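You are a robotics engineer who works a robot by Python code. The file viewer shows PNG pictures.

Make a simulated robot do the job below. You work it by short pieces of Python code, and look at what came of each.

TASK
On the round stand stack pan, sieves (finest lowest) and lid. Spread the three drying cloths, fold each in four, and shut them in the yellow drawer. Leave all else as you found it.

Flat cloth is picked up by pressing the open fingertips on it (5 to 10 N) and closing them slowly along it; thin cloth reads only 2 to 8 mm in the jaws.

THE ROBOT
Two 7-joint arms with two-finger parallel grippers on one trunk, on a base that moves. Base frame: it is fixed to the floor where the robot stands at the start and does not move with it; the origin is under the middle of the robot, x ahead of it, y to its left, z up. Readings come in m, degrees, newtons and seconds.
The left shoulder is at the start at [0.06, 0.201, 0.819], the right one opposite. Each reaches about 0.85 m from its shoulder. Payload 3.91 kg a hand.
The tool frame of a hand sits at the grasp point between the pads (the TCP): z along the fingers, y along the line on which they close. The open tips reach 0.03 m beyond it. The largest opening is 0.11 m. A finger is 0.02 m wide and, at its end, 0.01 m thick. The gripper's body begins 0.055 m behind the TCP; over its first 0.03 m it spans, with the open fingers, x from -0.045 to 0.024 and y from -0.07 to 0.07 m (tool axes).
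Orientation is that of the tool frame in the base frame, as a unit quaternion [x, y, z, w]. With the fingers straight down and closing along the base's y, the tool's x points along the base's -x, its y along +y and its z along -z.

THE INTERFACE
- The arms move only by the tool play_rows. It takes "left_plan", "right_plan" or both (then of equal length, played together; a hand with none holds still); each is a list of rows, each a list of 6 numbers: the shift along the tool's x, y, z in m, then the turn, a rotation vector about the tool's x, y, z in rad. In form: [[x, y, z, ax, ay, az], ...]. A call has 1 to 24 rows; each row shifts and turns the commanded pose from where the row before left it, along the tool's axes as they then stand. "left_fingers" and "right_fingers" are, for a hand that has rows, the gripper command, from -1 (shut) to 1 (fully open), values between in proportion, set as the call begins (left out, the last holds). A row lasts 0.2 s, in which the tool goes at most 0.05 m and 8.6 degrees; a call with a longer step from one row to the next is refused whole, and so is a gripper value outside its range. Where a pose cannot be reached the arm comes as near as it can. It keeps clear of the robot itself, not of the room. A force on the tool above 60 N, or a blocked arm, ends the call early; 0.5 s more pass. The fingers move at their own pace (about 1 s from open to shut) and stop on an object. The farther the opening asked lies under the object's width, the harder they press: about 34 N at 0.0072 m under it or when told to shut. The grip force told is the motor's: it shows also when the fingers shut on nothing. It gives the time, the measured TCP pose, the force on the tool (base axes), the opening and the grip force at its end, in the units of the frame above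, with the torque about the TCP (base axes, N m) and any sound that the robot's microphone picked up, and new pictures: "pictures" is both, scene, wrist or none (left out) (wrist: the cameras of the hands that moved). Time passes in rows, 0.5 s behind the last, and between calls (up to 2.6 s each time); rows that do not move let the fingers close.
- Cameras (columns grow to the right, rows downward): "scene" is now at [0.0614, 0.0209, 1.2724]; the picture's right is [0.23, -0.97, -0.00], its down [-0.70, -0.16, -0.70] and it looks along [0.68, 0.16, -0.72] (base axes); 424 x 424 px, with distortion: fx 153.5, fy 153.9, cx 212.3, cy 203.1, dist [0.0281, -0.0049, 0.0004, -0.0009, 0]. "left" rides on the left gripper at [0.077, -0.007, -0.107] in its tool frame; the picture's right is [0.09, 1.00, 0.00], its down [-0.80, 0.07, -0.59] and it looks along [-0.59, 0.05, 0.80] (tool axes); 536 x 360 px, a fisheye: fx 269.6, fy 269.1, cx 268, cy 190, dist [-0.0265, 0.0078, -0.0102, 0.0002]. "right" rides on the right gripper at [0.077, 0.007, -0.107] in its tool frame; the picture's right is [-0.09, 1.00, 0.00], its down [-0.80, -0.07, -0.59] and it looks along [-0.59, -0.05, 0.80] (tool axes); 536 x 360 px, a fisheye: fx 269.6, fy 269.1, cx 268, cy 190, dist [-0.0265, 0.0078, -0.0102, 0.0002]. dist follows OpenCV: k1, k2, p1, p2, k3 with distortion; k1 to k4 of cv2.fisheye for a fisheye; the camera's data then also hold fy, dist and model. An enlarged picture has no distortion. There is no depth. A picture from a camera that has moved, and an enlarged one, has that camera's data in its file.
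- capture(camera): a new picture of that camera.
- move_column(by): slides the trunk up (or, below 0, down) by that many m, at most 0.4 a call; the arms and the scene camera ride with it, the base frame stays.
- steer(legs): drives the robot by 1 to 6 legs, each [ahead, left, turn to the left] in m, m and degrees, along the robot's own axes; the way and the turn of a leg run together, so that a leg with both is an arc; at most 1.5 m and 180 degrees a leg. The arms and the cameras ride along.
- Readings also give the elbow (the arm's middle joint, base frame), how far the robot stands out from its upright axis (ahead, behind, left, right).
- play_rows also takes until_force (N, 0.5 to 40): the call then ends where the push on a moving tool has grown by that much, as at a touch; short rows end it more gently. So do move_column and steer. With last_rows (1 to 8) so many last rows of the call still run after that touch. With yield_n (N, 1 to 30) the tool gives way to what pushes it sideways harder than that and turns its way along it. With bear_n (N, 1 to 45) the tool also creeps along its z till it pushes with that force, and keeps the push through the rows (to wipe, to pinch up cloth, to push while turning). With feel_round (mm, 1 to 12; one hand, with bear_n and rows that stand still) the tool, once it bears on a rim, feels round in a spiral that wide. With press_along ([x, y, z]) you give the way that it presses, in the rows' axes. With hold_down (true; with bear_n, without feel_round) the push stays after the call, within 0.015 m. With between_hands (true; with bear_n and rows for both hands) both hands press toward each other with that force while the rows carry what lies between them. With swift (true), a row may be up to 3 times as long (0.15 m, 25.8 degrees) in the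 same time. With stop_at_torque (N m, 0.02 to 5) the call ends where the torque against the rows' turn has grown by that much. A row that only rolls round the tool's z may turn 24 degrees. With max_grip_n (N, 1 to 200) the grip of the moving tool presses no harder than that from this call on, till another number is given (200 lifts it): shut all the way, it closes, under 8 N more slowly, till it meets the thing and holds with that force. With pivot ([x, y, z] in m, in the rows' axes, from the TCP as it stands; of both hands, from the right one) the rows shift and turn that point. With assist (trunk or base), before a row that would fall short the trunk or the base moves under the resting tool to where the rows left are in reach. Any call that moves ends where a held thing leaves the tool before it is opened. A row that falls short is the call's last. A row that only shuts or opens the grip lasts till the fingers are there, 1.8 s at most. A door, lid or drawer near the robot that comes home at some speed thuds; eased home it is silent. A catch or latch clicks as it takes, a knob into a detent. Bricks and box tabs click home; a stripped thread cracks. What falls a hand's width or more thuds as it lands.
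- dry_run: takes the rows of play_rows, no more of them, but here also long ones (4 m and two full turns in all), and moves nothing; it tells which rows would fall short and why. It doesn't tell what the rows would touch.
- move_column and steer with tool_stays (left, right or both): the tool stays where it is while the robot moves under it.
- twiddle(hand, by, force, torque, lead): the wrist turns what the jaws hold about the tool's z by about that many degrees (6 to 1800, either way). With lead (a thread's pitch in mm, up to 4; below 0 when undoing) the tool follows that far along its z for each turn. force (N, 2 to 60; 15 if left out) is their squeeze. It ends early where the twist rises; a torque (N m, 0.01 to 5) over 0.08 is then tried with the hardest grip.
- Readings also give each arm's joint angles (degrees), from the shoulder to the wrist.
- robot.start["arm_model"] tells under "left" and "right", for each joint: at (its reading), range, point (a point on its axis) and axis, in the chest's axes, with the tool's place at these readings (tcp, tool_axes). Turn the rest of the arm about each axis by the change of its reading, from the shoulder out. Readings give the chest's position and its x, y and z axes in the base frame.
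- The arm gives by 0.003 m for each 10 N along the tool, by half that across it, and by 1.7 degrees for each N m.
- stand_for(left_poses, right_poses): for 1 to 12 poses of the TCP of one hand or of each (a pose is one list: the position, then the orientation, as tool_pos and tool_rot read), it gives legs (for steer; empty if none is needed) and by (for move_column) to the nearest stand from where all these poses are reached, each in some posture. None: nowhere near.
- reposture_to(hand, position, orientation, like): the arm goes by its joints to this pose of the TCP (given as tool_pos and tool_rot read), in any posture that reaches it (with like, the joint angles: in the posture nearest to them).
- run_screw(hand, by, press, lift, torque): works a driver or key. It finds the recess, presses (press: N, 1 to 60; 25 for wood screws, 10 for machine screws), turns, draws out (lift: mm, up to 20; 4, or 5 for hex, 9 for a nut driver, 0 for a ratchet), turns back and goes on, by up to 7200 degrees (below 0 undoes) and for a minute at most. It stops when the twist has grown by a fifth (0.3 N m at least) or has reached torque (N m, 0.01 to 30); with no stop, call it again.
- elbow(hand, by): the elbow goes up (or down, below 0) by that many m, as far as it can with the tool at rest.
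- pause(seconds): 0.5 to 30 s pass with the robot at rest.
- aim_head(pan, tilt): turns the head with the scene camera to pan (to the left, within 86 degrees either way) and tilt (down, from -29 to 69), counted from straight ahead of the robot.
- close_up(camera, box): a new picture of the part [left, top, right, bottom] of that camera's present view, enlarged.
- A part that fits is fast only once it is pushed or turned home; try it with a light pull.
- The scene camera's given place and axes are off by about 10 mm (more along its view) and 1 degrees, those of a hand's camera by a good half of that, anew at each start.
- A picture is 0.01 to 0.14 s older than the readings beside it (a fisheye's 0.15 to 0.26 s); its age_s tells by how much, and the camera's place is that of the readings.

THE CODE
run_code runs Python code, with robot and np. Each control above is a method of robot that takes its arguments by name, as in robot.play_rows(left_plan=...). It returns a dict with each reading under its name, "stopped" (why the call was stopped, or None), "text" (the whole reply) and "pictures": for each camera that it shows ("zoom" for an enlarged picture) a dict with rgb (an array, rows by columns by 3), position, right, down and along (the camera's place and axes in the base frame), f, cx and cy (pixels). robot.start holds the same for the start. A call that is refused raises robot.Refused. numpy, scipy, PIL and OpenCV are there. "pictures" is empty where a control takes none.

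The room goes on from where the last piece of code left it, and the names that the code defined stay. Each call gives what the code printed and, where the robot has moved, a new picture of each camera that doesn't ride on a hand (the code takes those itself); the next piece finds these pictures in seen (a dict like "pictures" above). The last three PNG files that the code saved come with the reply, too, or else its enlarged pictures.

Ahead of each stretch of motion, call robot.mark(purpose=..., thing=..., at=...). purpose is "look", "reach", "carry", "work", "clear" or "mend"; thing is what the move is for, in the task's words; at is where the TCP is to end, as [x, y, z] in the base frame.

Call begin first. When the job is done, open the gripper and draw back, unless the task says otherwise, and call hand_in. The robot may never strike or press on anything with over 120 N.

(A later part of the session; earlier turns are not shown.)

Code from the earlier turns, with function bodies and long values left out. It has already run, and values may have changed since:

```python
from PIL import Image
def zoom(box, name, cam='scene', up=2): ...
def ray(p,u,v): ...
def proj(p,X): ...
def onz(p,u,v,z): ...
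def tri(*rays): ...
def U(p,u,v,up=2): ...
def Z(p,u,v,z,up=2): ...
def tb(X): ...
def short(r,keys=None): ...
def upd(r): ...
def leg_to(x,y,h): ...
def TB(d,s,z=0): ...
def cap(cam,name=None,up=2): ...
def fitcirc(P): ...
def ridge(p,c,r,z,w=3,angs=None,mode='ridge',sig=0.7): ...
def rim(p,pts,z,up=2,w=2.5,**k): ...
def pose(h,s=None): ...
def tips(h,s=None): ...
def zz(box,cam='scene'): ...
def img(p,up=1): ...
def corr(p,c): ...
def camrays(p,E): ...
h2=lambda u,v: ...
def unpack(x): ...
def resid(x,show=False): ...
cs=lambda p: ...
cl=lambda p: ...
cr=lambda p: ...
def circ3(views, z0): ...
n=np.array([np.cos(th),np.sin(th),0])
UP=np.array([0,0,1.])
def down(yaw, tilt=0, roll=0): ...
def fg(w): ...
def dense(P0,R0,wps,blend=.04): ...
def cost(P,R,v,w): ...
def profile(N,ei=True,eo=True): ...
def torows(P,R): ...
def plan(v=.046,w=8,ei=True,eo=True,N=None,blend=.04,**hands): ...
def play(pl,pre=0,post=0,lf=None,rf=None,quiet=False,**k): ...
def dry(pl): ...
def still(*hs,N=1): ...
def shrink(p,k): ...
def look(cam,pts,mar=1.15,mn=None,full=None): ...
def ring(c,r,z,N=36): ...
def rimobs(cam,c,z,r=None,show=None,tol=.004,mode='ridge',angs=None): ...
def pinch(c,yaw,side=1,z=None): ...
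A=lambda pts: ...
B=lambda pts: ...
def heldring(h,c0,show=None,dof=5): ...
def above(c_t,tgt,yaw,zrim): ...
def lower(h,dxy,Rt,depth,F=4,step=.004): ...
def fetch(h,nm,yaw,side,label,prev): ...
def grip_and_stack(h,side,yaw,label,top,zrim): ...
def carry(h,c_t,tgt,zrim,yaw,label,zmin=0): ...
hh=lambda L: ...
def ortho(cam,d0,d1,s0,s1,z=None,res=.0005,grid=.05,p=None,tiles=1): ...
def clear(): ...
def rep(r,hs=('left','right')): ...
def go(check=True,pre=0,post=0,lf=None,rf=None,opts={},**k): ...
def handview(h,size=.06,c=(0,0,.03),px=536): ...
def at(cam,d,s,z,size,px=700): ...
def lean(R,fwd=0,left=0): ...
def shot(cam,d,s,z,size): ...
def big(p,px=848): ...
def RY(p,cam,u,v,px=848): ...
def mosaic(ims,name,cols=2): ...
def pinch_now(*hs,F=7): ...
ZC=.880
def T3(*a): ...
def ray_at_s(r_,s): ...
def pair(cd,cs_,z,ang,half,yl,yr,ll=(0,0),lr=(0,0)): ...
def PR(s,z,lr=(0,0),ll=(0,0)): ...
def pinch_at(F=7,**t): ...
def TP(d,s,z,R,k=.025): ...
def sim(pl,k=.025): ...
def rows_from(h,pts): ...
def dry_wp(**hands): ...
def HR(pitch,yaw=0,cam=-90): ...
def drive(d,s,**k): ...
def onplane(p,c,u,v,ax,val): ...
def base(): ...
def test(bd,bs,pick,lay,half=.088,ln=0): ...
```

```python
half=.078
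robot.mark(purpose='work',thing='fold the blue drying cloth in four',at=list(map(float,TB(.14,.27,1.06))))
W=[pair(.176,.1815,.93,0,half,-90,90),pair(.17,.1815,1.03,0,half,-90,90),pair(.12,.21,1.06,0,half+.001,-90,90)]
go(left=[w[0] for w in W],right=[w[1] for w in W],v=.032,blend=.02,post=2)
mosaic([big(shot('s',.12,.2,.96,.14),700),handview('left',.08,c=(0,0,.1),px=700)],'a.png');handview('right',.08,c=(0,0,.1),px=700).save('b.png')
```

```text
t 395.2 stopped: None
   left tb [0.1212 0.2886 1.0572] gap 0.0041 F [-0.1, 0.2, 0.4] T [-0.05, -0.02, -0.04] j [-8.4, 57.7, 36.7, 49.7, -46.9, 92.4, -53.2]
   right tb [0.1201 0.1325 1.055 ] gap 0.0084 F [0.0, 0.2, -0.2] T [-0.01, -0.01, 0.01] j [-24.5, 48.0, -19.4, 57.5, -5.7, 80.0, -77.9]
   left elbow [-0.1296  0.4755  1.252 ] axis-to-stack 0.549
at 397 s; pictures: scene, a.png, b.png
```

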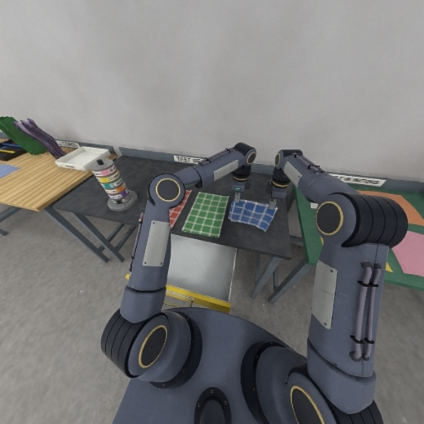

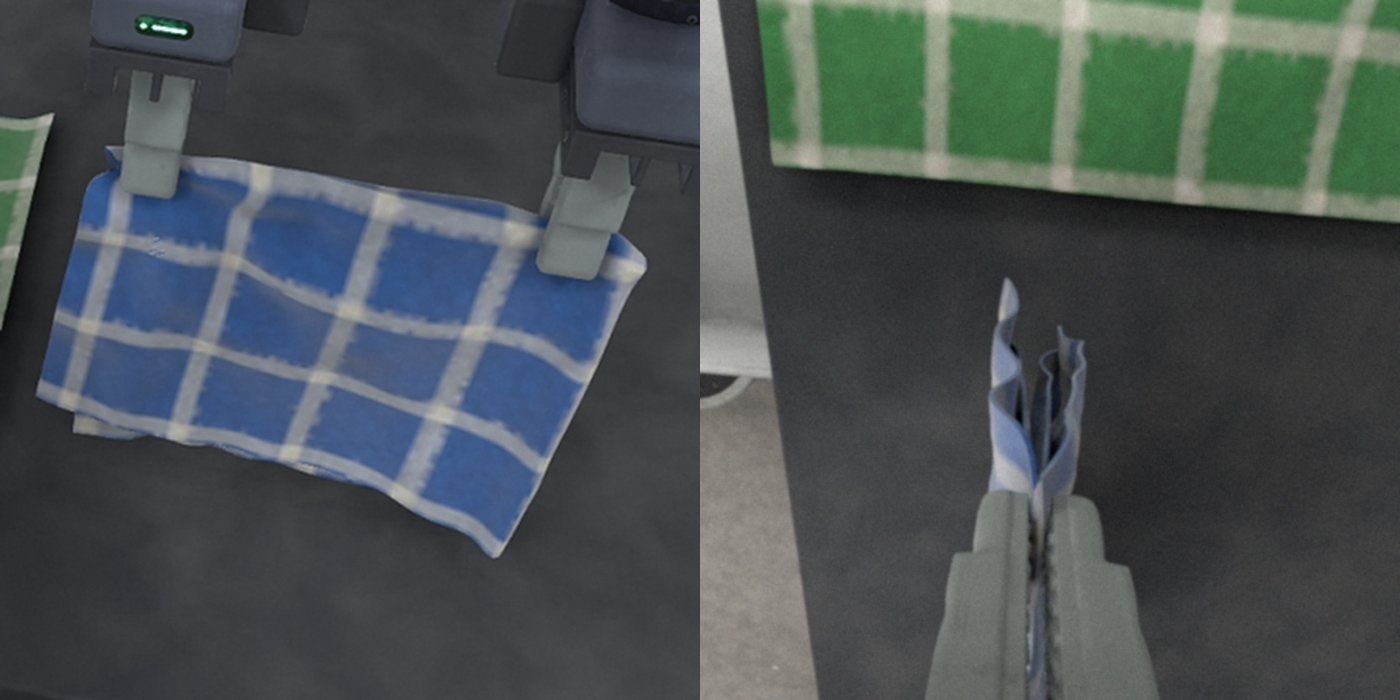

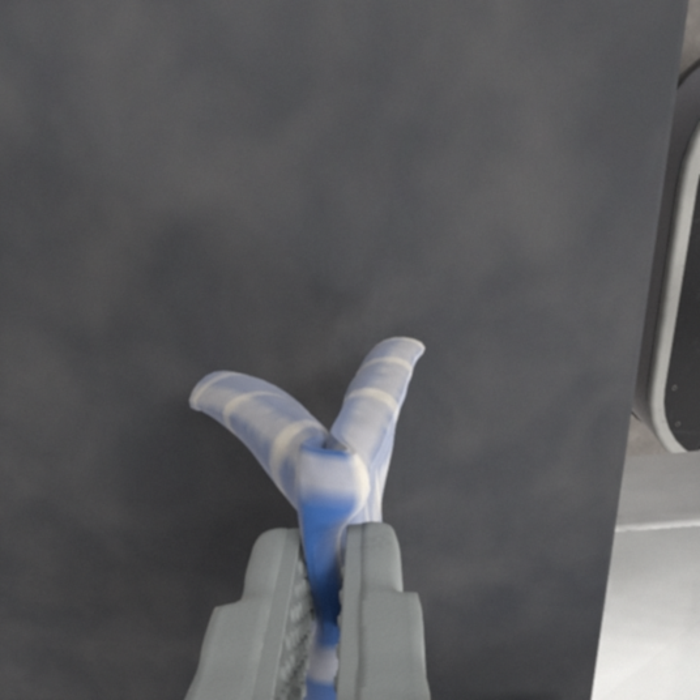

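```python
half=.0785;cs0=.3705
robot.mark(purpose='carry',thing='blue drying cloth',at=list(map(float,TB(-.2,cs0+half,.768))))
W=[pair(-.03,cs0-.02,1.06,0,half,-90,90),pair(-.062,cs0,1.03,0,half,-90,90),pair(-.058,cs0,.97,0,half,-90,90),pair(-.03,cs0,.925,0,half,-90,90)]
go(left=[w[0] for w in W],right=[w[1] for w in W],v=.03,blend=.02,post=2)
mosaic([big(shot('s',-.06,cs0,.8,.17),700),handview('left',.1,c=(0,0,.12),px=700)],'a.png');handview('right',.1,c=(0,0,.12),px=700).save('b.png')
```

```text
t 401.3 stopped: None
   left tb [-0.0309  0.4494  0.9256] gap 0.0041 F [-0.1, 0.2, 0.1] T [-0.05, 0.0, -0.04] j [22.7, 35.4, 34.9, 107.4, -48.9, 57.1, -49.3]
   right tb [-0.0302  0.292   0.9252] gap 0.0084 F [0.2, 0.3, -0.5] T [-0.02, 0.03, 0.01] j [-45.4, 51.3, -17.9, 91.2, -4.1, 50.1, -54.4]
   left elbow [-0.2322  0.6184  1.302 ] axis-to-stack 0.492
at 402 s; pictures: scene, a.png, b.png
```

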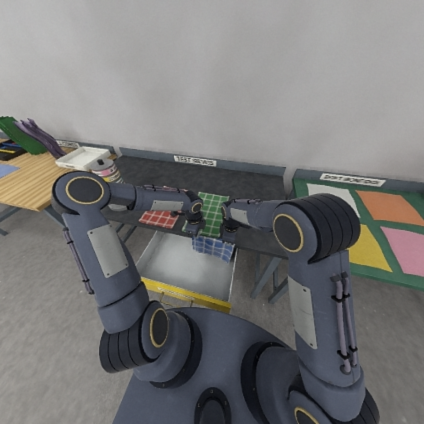

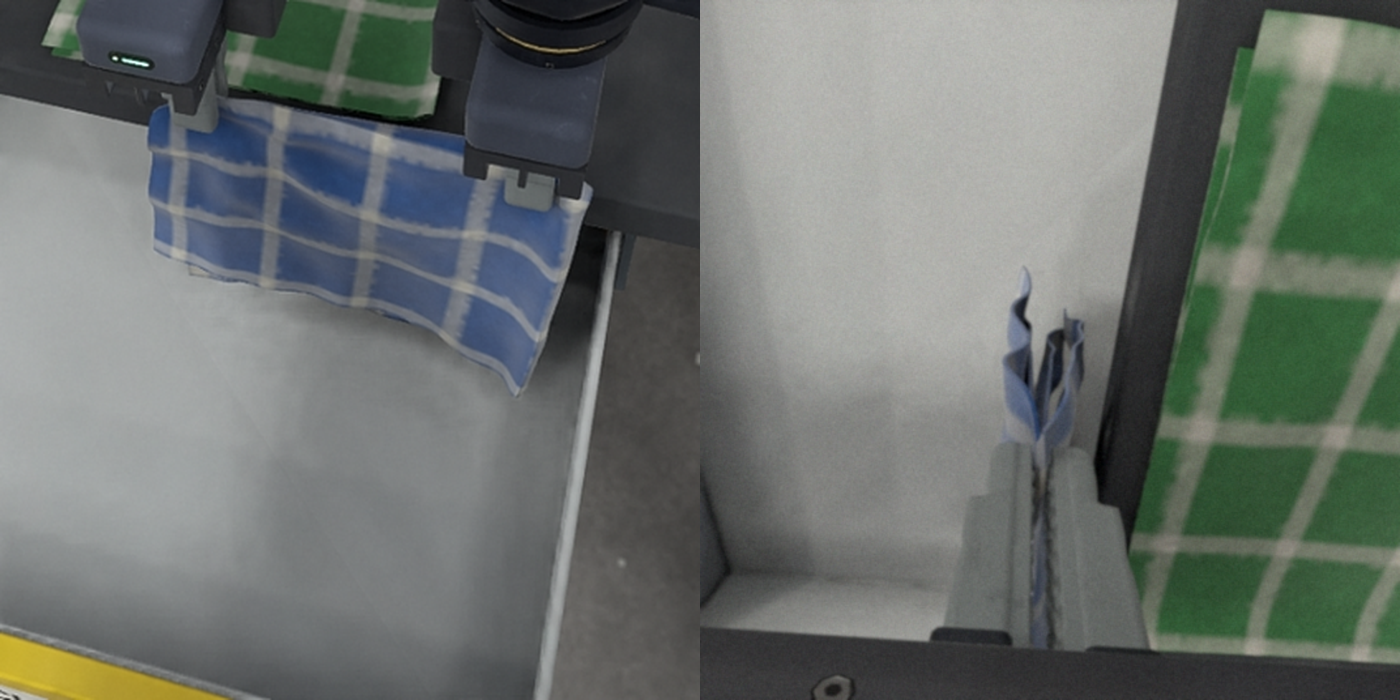

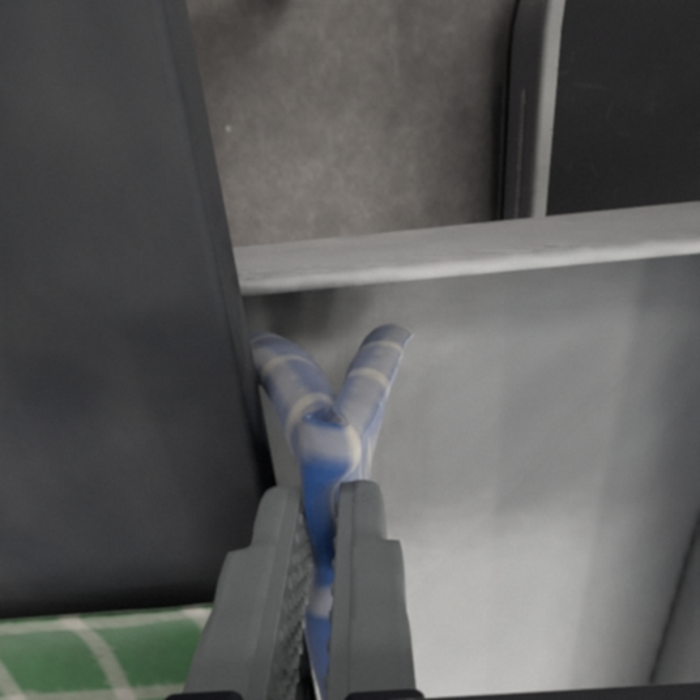

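```python
def LP(d,z,a,cs_,half): return pair(d,cs_,z,0,half,-90,90,(a*.6,0),(a,0))
W=[LP(-.043,.905,20,cs0,half),LP(-.068,.877,22,cs0,half),LP(-.13,.828,14,cs0,half),LP(-.2,.771,0,cs0,half)]
go(left=[w[0] for w in W],right=[w[1] for w in W],v=.024,w=6,blend=.015,post=1)
mosaic([big(shot('s',-.12,cs0,.74,.17),700),handview('left',.12,c=(0,0,.04),px=700)],'a.png');mosaic([handview('right',.12,c=(0,0,.04),px=700),ortho('s',-.26,.04,.24,.54,z=.728,res=.00043)],'b.png')
```

```text
t 405.3 stopped: None
   left tb [-0.1998  0.4489  0.7717] gap 0.0041 F [0.0, 0.5, 0.3] T [-0.08, -0.02, -0.02] j [21.6, 50.4, 15.2, 138.8, -110.3, 33.8, 10.1]
   right tb [-0.2005  0.292   0.7712] gap 0.0084 F [0.4, 0.0, 0.0] T [0.01, 0.04, 0.0] j [-54.8, 66.1, -12.7, 118.7, -8.0, 10.7, -34.2]
   left elbow [-0.1701  0.617   1.238 ] axis-to-stack 0.452
at 405 s; pictures: scene, a.png, b.png
```

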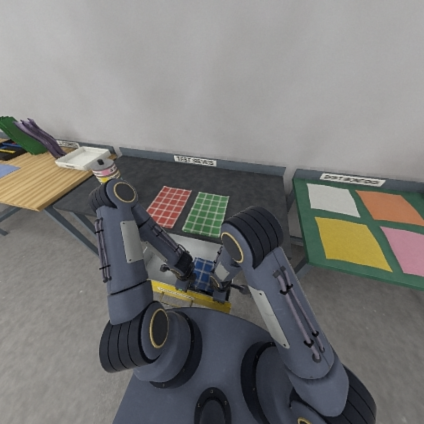

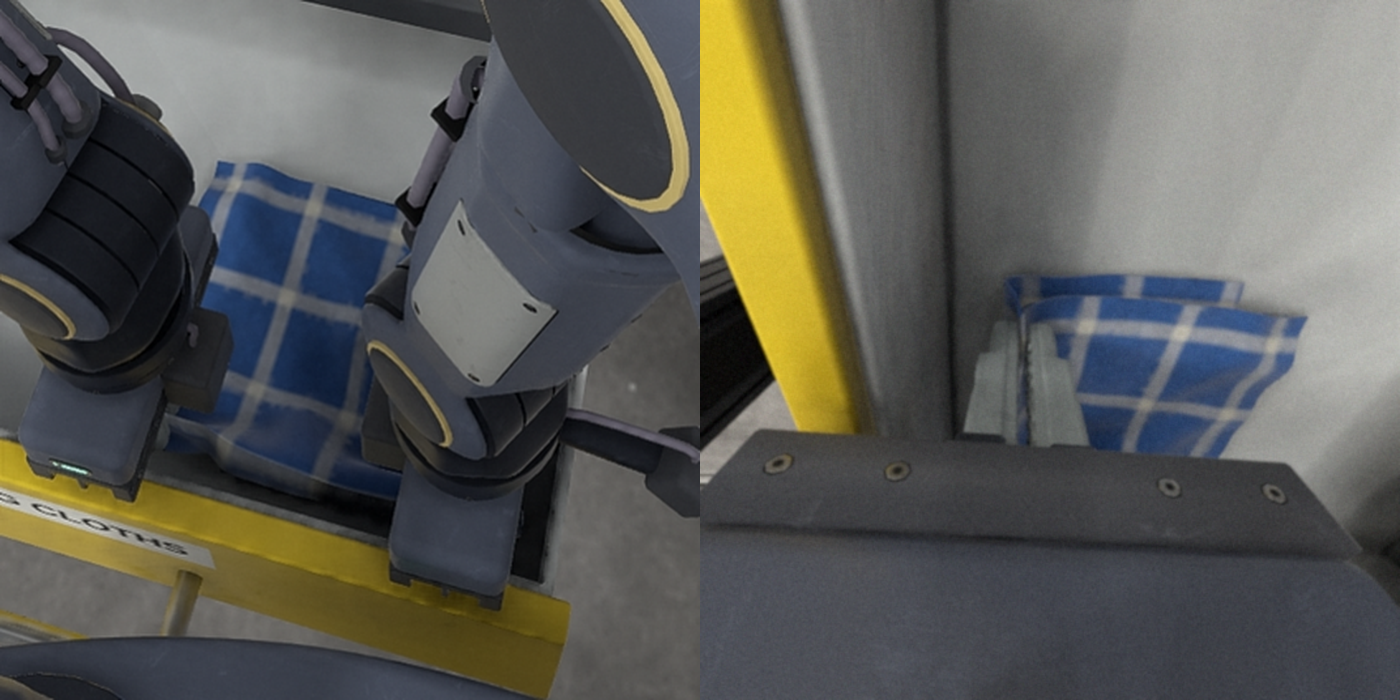

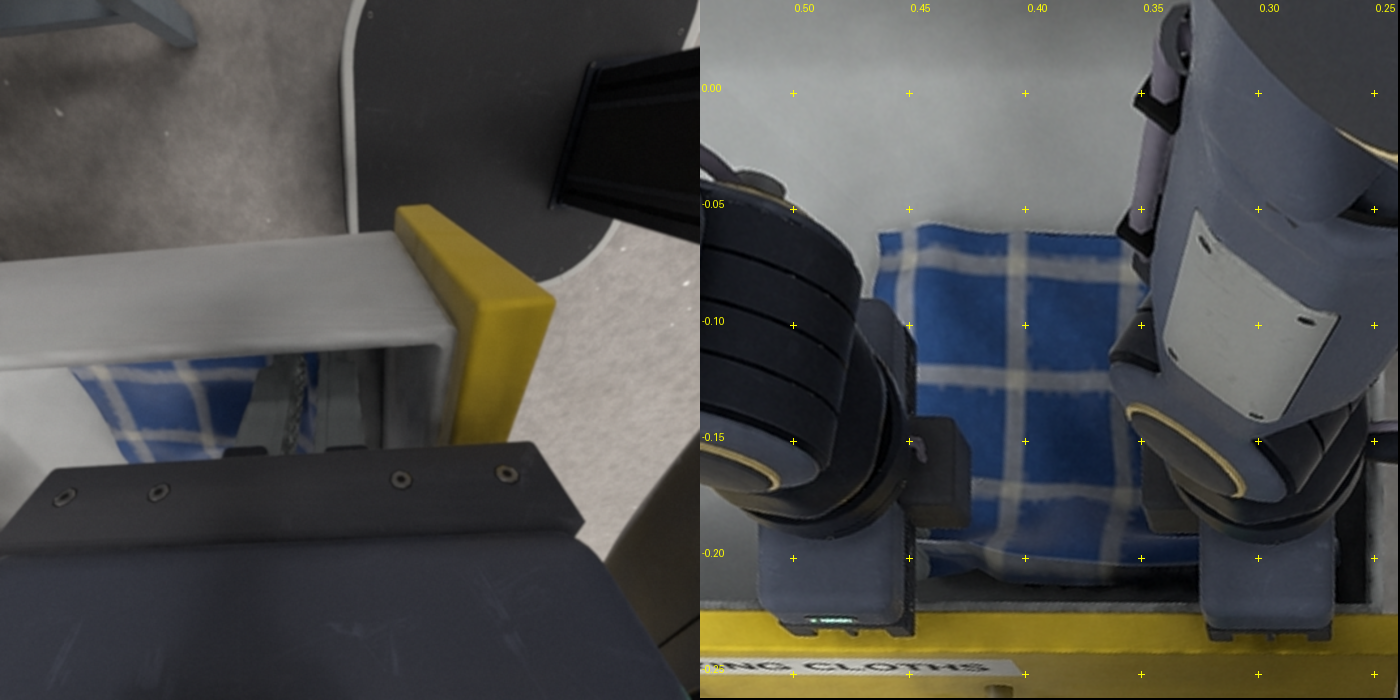

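```python
robot.mark(purpose='clear',thing='blue drying cloth',at=list(map(float,TB(-.12,.49,.93))))
Pl,Rl=pose('left');Pr,Rr=pose('right')
go(left=[(Pl+UP*.05-n*.003,Rl),(TB(-.13,.50,.93),Rl)],right=[(Pr+UP*.05-n*.003,Rr),(TB(-.13,.21,.93),Rr)],pre=1,lf=.03,rf=.03,blend=.02,v=.04)
mosaic([big(shot('s',-.12,cs0,.74,.17),700),ortho('s',-.26,.04,.24,.54,z=.728,res=.00043)],'a.png');mosaic([big(shot('r',-.13,cs0-.04,.74,.1),700),ortho('l',-.26,.04,.24,.54,z=.728,res=.00043)],'b.png')
```

```text
t 408.7 stopped: None
   left tb [-0.1302  0.5007  0.929 ] gap 0.03 F [-0.1, 0.5, 0.4] T [-0.07, 0.0, 0.0] j [32.9, 18.2, 32.6, 126.7, -43.6, 46.2, -58.7]
   right tb [-0.1302  0.2094  0.9294] gap 0.0302 F [0.2, 0.3, 0.2] T [-0.03, 0.03, 0.0] j [-45.5, 34.0, -17.2, 119.4, -12.2, 38.6, -49.6]
   left elbow [-0.3243  0.6166  1.351 ] axis-to-stack 0.511
at 409 s; pictures: scene, a.png, b.png
```

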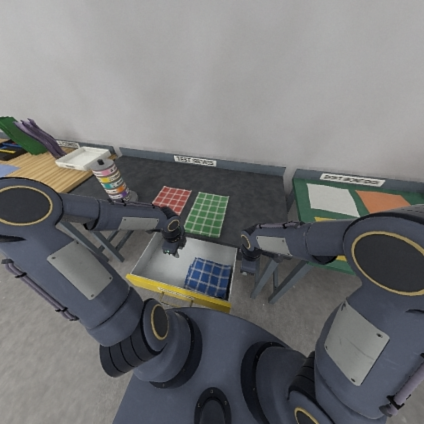

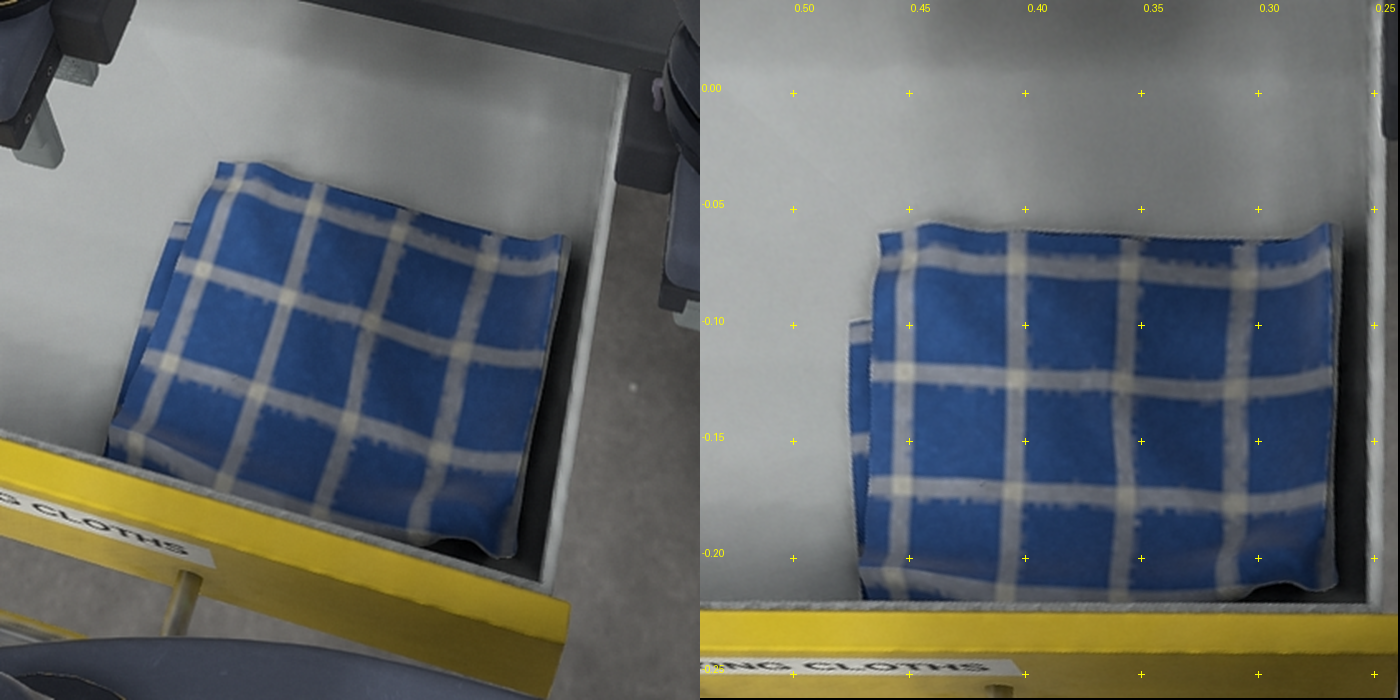

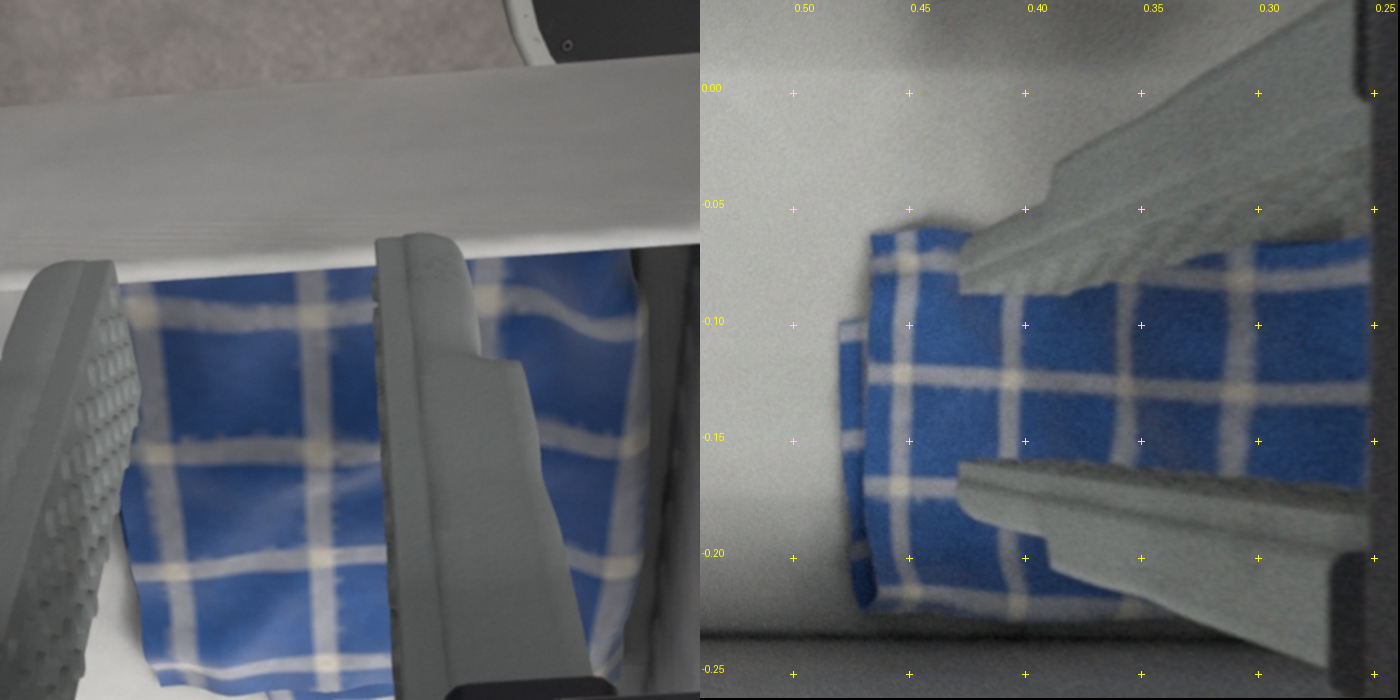

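```python
a=shot('l',-.14,.465,.73,.09);b=shot('s',-.14,.465,.73,.075);c=shot('s',-.14,.28,.73,.085)
mosaic([big(a,900),big(b,900)],'a.png');mosaic([big(c,900),big(shot('l',-.2,.465,.73,.035),900)],'b.png')
```

```text
at 409 s; pictures: a.png, b.png
```

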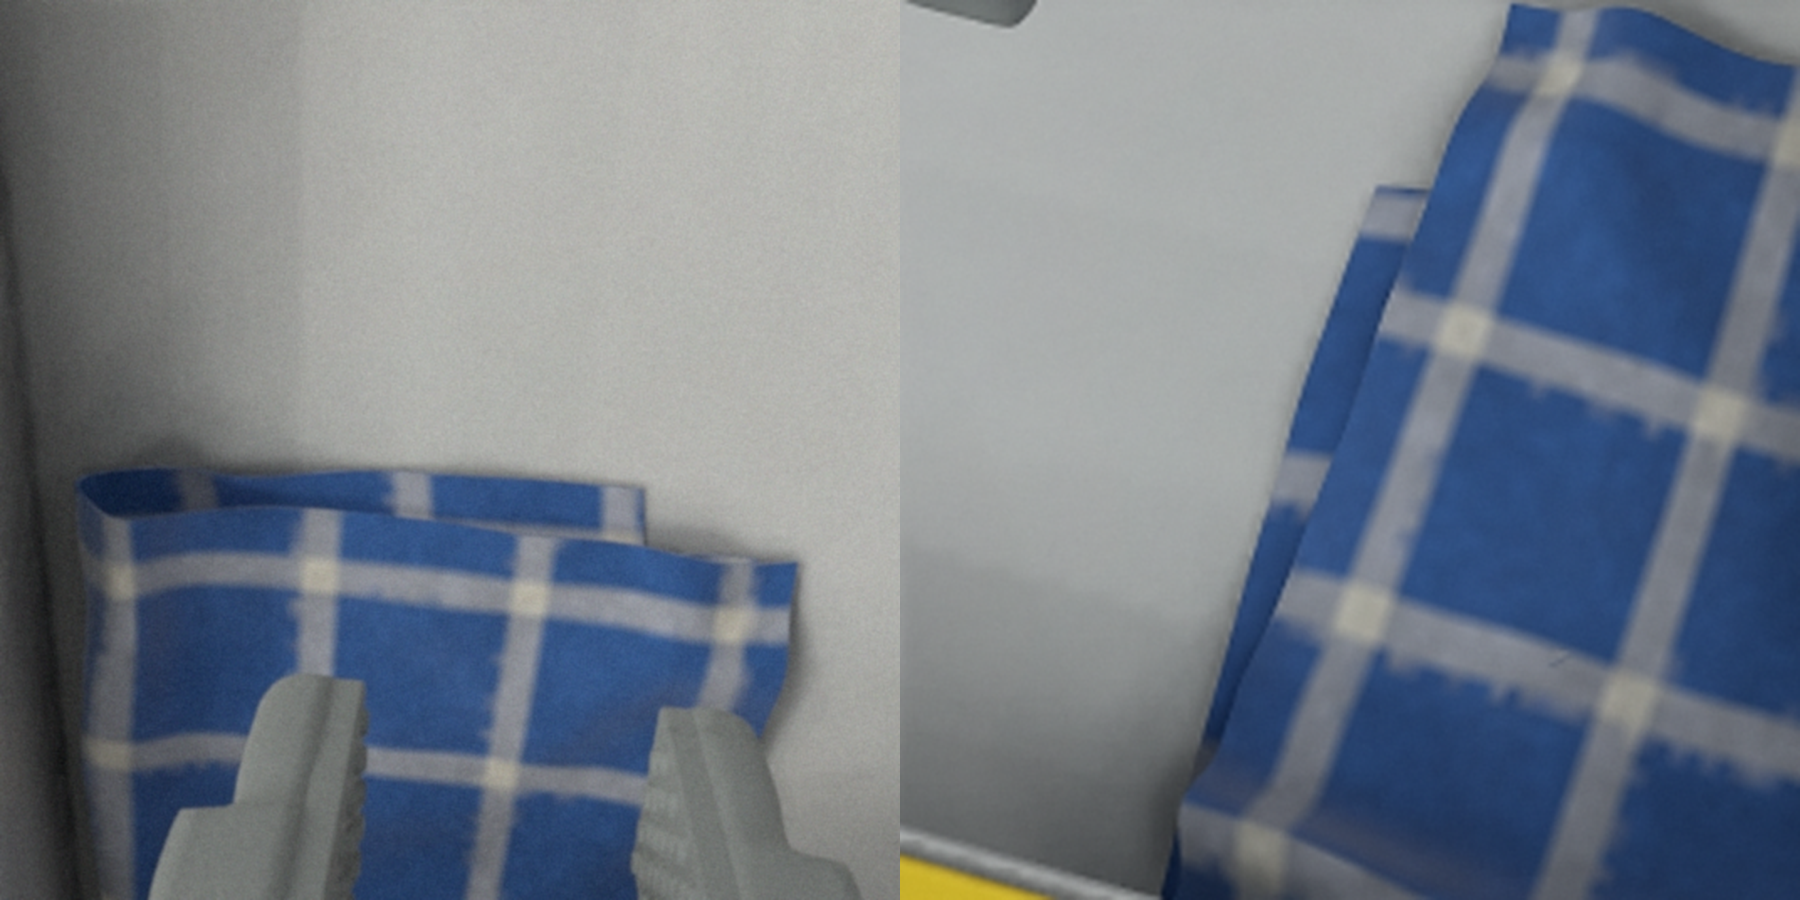

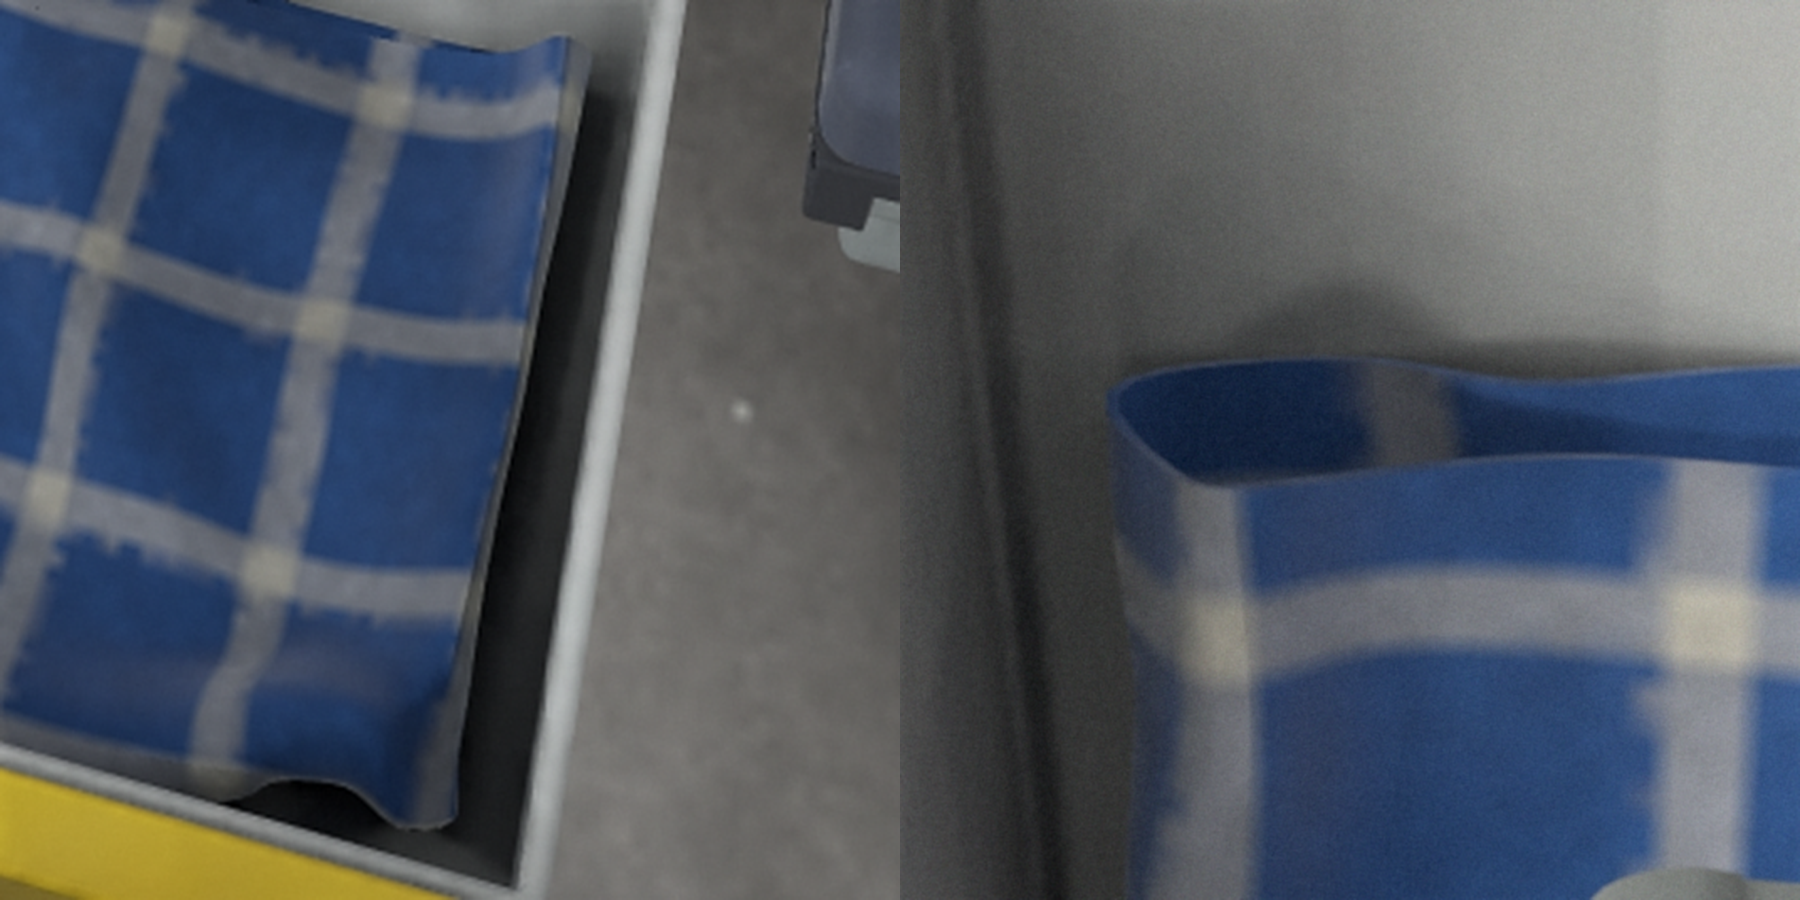

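```python
robot.mark(purpose='reach',thing='green drying cloth',at=list(map(float,TB(.19,.535,ZC))))
r=drive(-.478,.575)
for h in('left','right'):print(h,tb(pose(h)[0]))
mosaic([ortho('s',-.03,.38,.30,.86,res=.0006),big(robot.capture(camera='scene')['pictures']['scene'],800)],'a.png')
```

```text
None [-0.4754  0.5784  0.    ] -13.4
left [-0.1344  0.826   0.9287]
right [-0.1341  0.5351  0.9294]
at 411 s; pictures: scene, a.png
```

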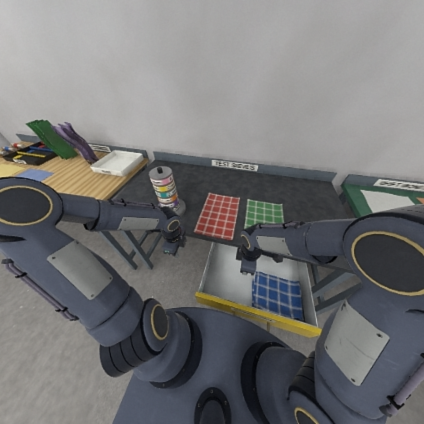

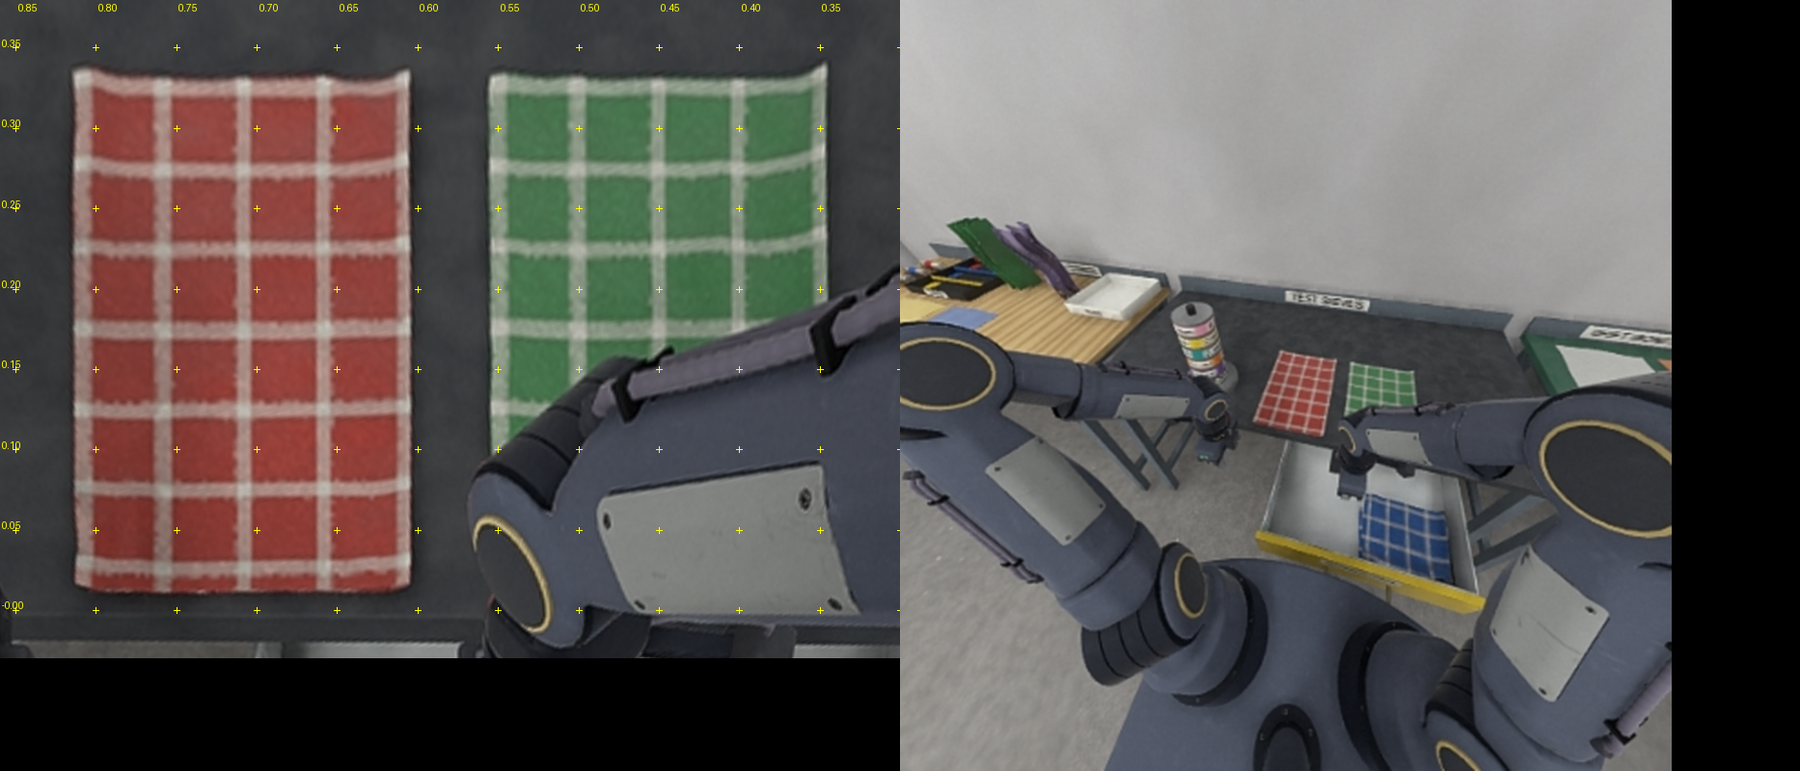

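```python
L=[(TB(.10,.60,.945),down(-90)),(TB(.185,.538,.92),down(-90)),(TB(.19,.535,ZC+.009),down(-90))];Rr_=[(TB(.10,.41,.945),down(90)),(TB(.185,.383,.92),down(90)),(TB(.19,.382,ZC+.009),down(90))]
pl=plan(left=L,right=Rr_,blend=.025);dry(pl)
half=.0765
W=[pair(.19,.4585,.88,0,half,-90,90),pair(.185,.4585,.93,0,half,-90,90),pair(.15,.47,1.03,0,half,-90,90),pair(.1,.5,1.075,0,half,-90,90)]
dry_wp(left=L+[w[0] for w in W],right=Rr_+[w[1] for w in W])
```

```text
dry 12 every row is in reach
every row is in reach
at 411 s; pictures: scene
```

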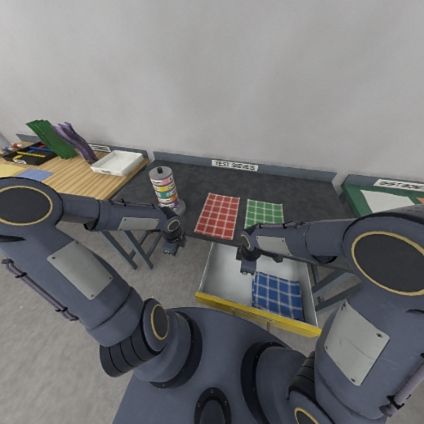

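```python
play(pl,post=1,lf=.05,rf=.05)
mosaic([ortho('l',.115,.265,.47,.60,res=.00022,grid=.02),ortho('r',.115,.265,.31,.44,res=.00022,grid=.02),big(shot('s',.18,.45,.86,.16),680)],'b.png',3)
```

```text
t 414.4 stopped: None
   left tb [0.1893 0.533  0.8892] gap 0.05 F [-0.1, 0.9, 0.5] T [-0.11, 0.01, -0.01] j [-21.0, 94.0, 27.7, 2.5, -46.2, 91.2, -67.2]
   right tb [0.1903 0.3802 0.8897] gap 0.0502 F [0.5, 0.3, -0.3] T [-0.03, 0.05, -0.01] j [-6.1, 67.4, -13.3, 43.4, -8.2, 70.1, -86.6]
   left elbow [-0.1014  0.6563  1.088 ] axis-to-stack 0.354
at 414 s; pictures: scene, b.png
```

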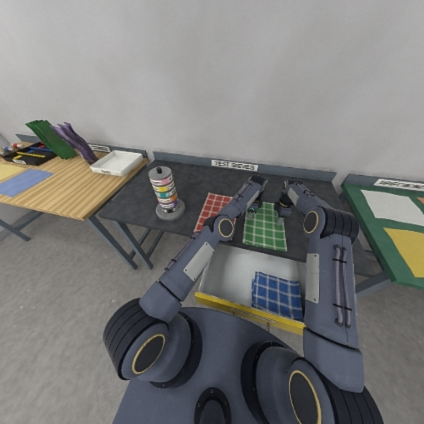

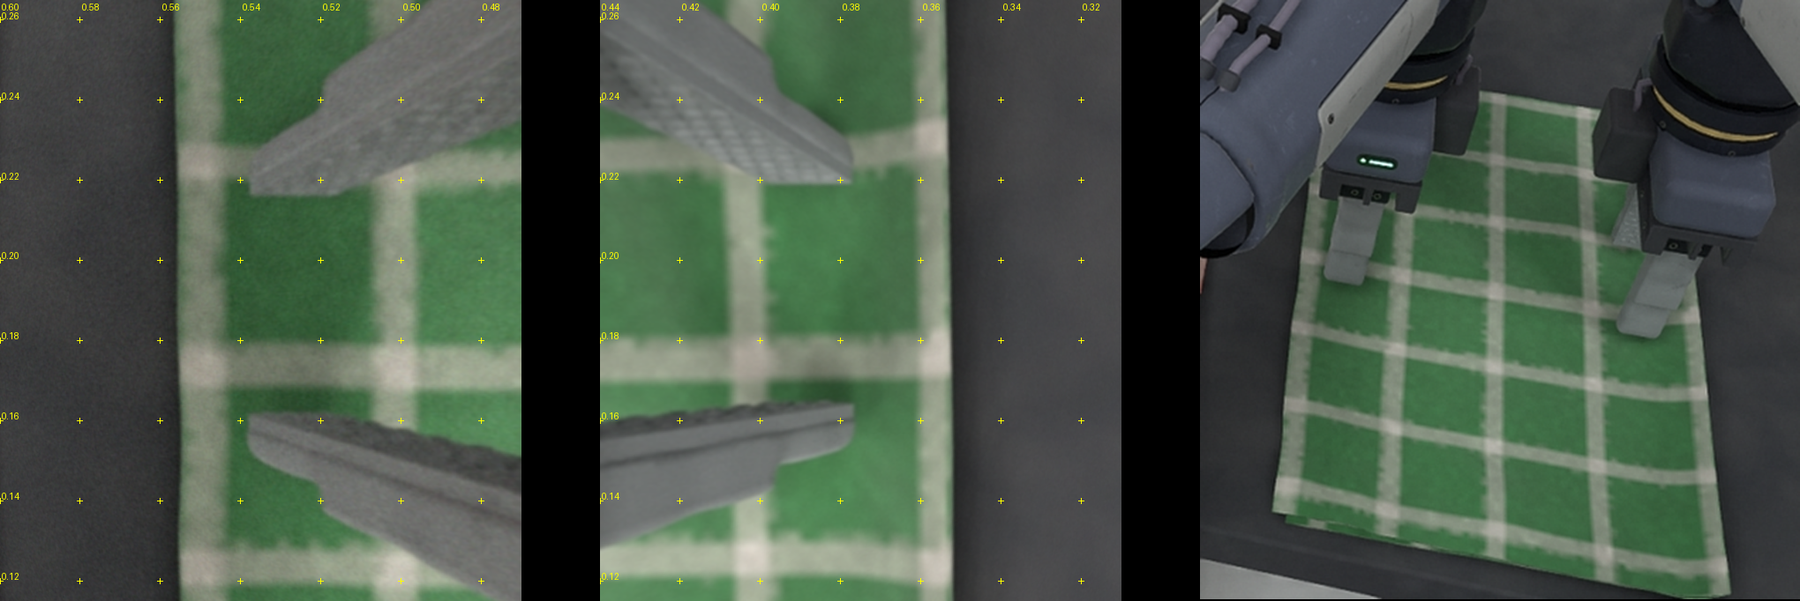

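```python
pinch_at(F=9,left=(.188,.536),right=(.189,.382))
mosaic([handview('left',.05,px=600),handview('right',.06,px=600),big(shot('s',.18,.45,.86,.16),600)],'a.png',3)
```

```text
touch z [0.8814, 0.8816] [[1.2, -1.4, 8.4], [-1.7, 0.9, 9.3]] None
t 417.4 stopped: None
   left tb [0.1878 0.5366 0.8813] gap 0.0092 F [0.8, -0.3, 9.4] T [-0.04, 0.0, -0.02] j [-19.0, 91.5, 27.2, 9.9, -46.2, 87.6, -64.2]
   right tb [0.1889 0.3824 0.8816] gap 0.0092 F [-2.0, 1.3, 9.8] T [-0.01, 0.06, -0.01] j [-6.1, 68.0, -13.3, 44.0, -8.4, 68.7, -85.9]
   left elbow [-0.0969  0.6718  1.098 ] axis-to-stack 0.342
at 417 s; pictures: scene, a.png
```

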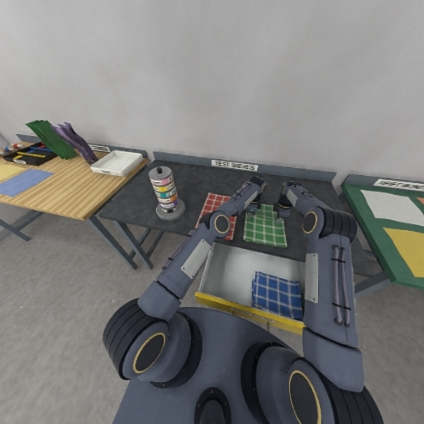

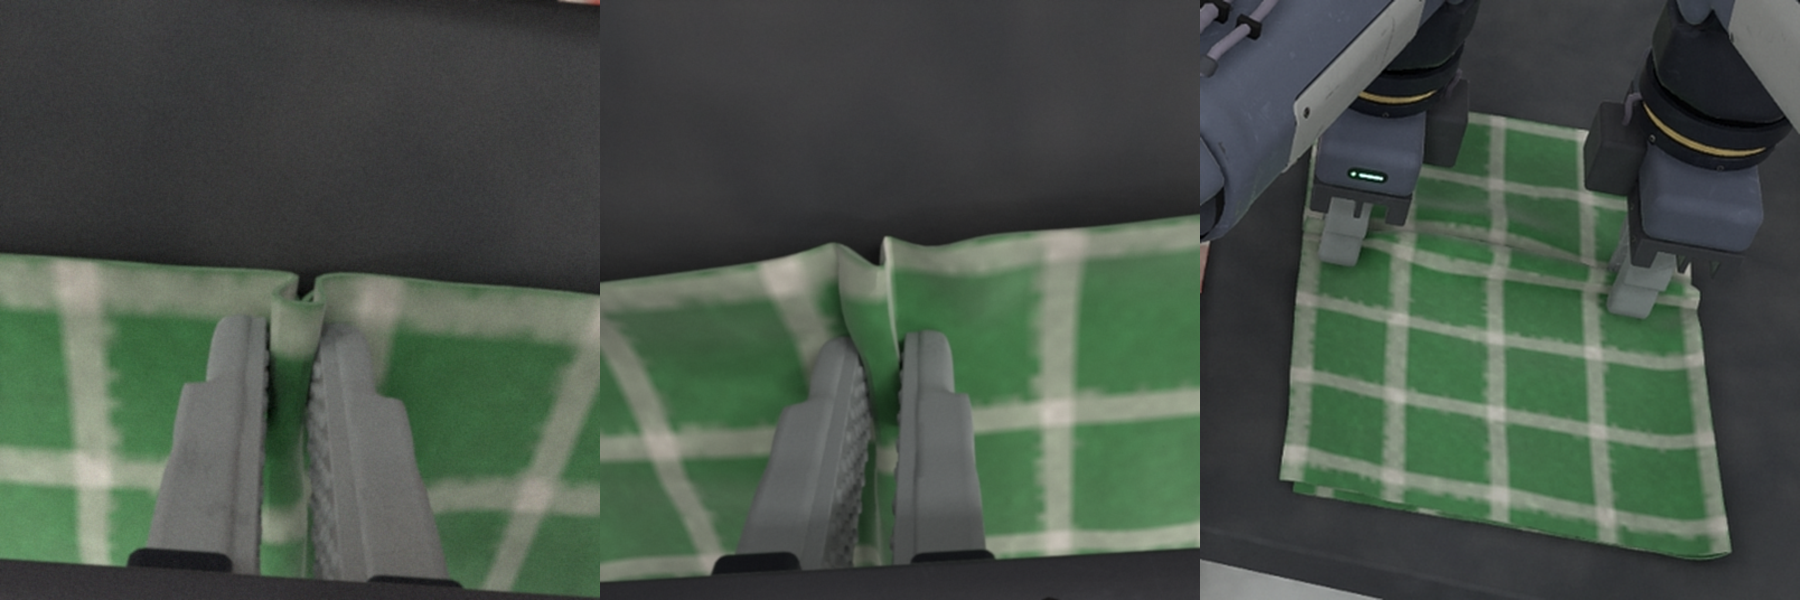

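```python
half=.0772;cs0=.596
robot.mark(purpose='work',thing='fold the green drying cloth in four',at=list(map(float,TB(.1,.56,1.085))))
W=[pair(.185,.4595,.93,0,half,-90,90),pair(.168,.4595,1.02,0,half,-90,90),pair(.13,.475,1.085,0,half,-90,90),pair(-.03,cs0-.02,1.085,0,half,-90,90),pair(-.062,cs0,1.05,0,half,-90,90)]
go(left=[w[0] for w in W],right=[w[1] for w in W],v=.03,blend=.02,post=2)
mosaic([big(shot('s',-.06,cs0,.94,.15),600),handview('left',.08,c=(0,0,.1),px=600),handview('right',.08,c=(0,0,.1),px=600)],'a.png',3)
```

```text
t 421.4 stopped: None
   left tb [-0.0629  0.6755  1.0476] gap 0.0086 F [-0.8, -3.0, 0.8] T [-0.12, 0.01, -0.01] j [3.5, 26.0, 36.1, 101.7, -33.4, 71.7, -44.2]
   right tb [-0.0625  0.5192  1.048 ] gap 0.0089 F [0.7, 3.6, -0.3] T [0.04, -0.02, -0.01] j [-38.3, 26.4, -12.1, 99.0, -13.2, 64.8, -56.2]
   left elbow [-0.2683  0.8906  1.351 ] axis-to-stack 0.325
at 422 s; pictures: scene, a.png
```

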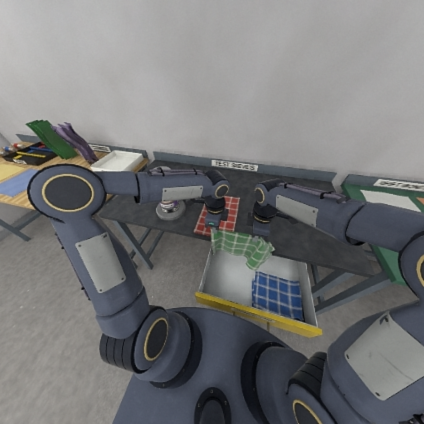

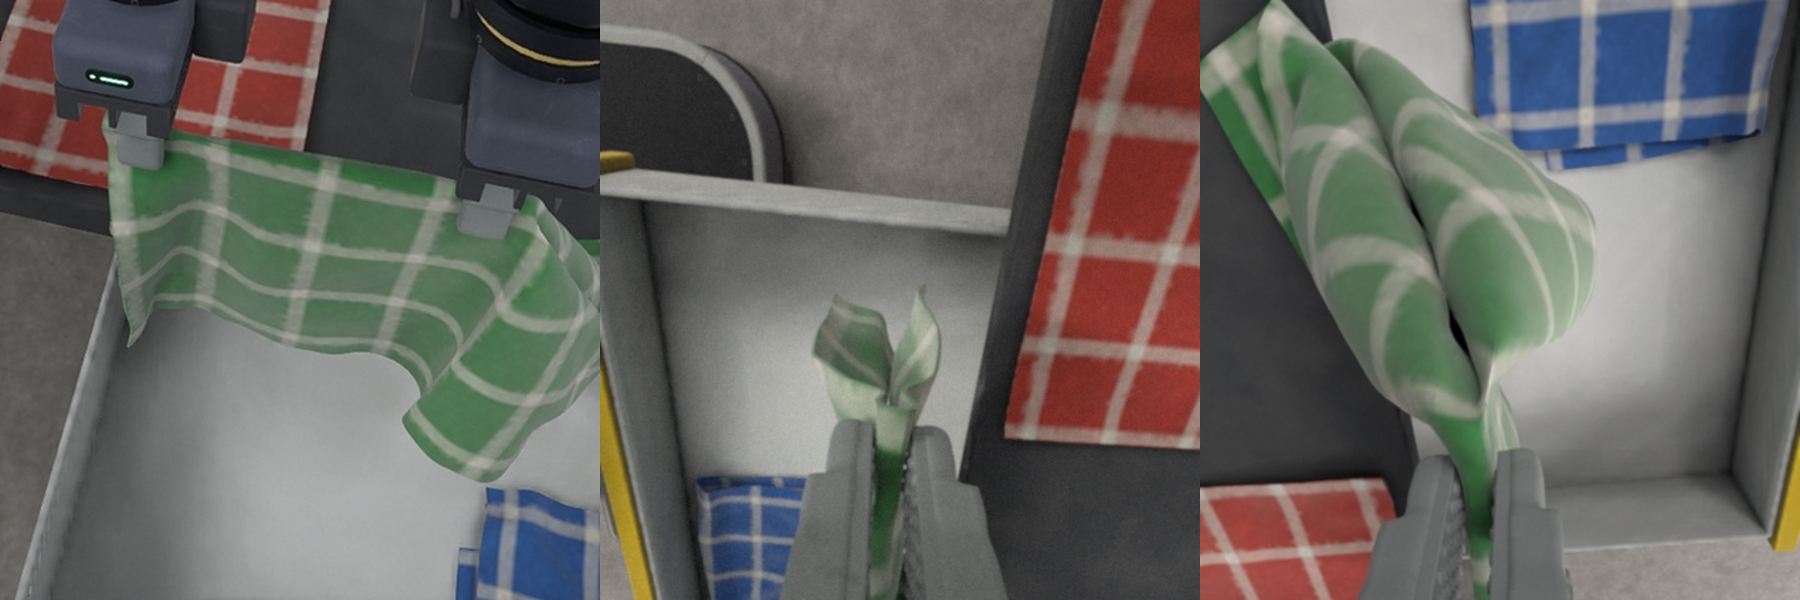

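```python
mosaic([big(shot('s',0,.5,.93,.26),848),big(robot.capture(camera='scene')['pictures']['scene'],848)],'a.png')
l=img(robot.capture(camera='left')['pictures']['left']).resize((900,604),Image.LANCZOS);r=img(robot.capture(camera='right')['pictures']['right']).resize((900,604),Image.LANCZOS)
mosaic([l,r],'b.png')
mosaic([big(shot('r',0,.45,.92,.13),848),big(shot('l',-.06,.68,.93,.07),848)],'c.png')
```

```text
at 422 s; pictures: a.png, b.png, c.png
```

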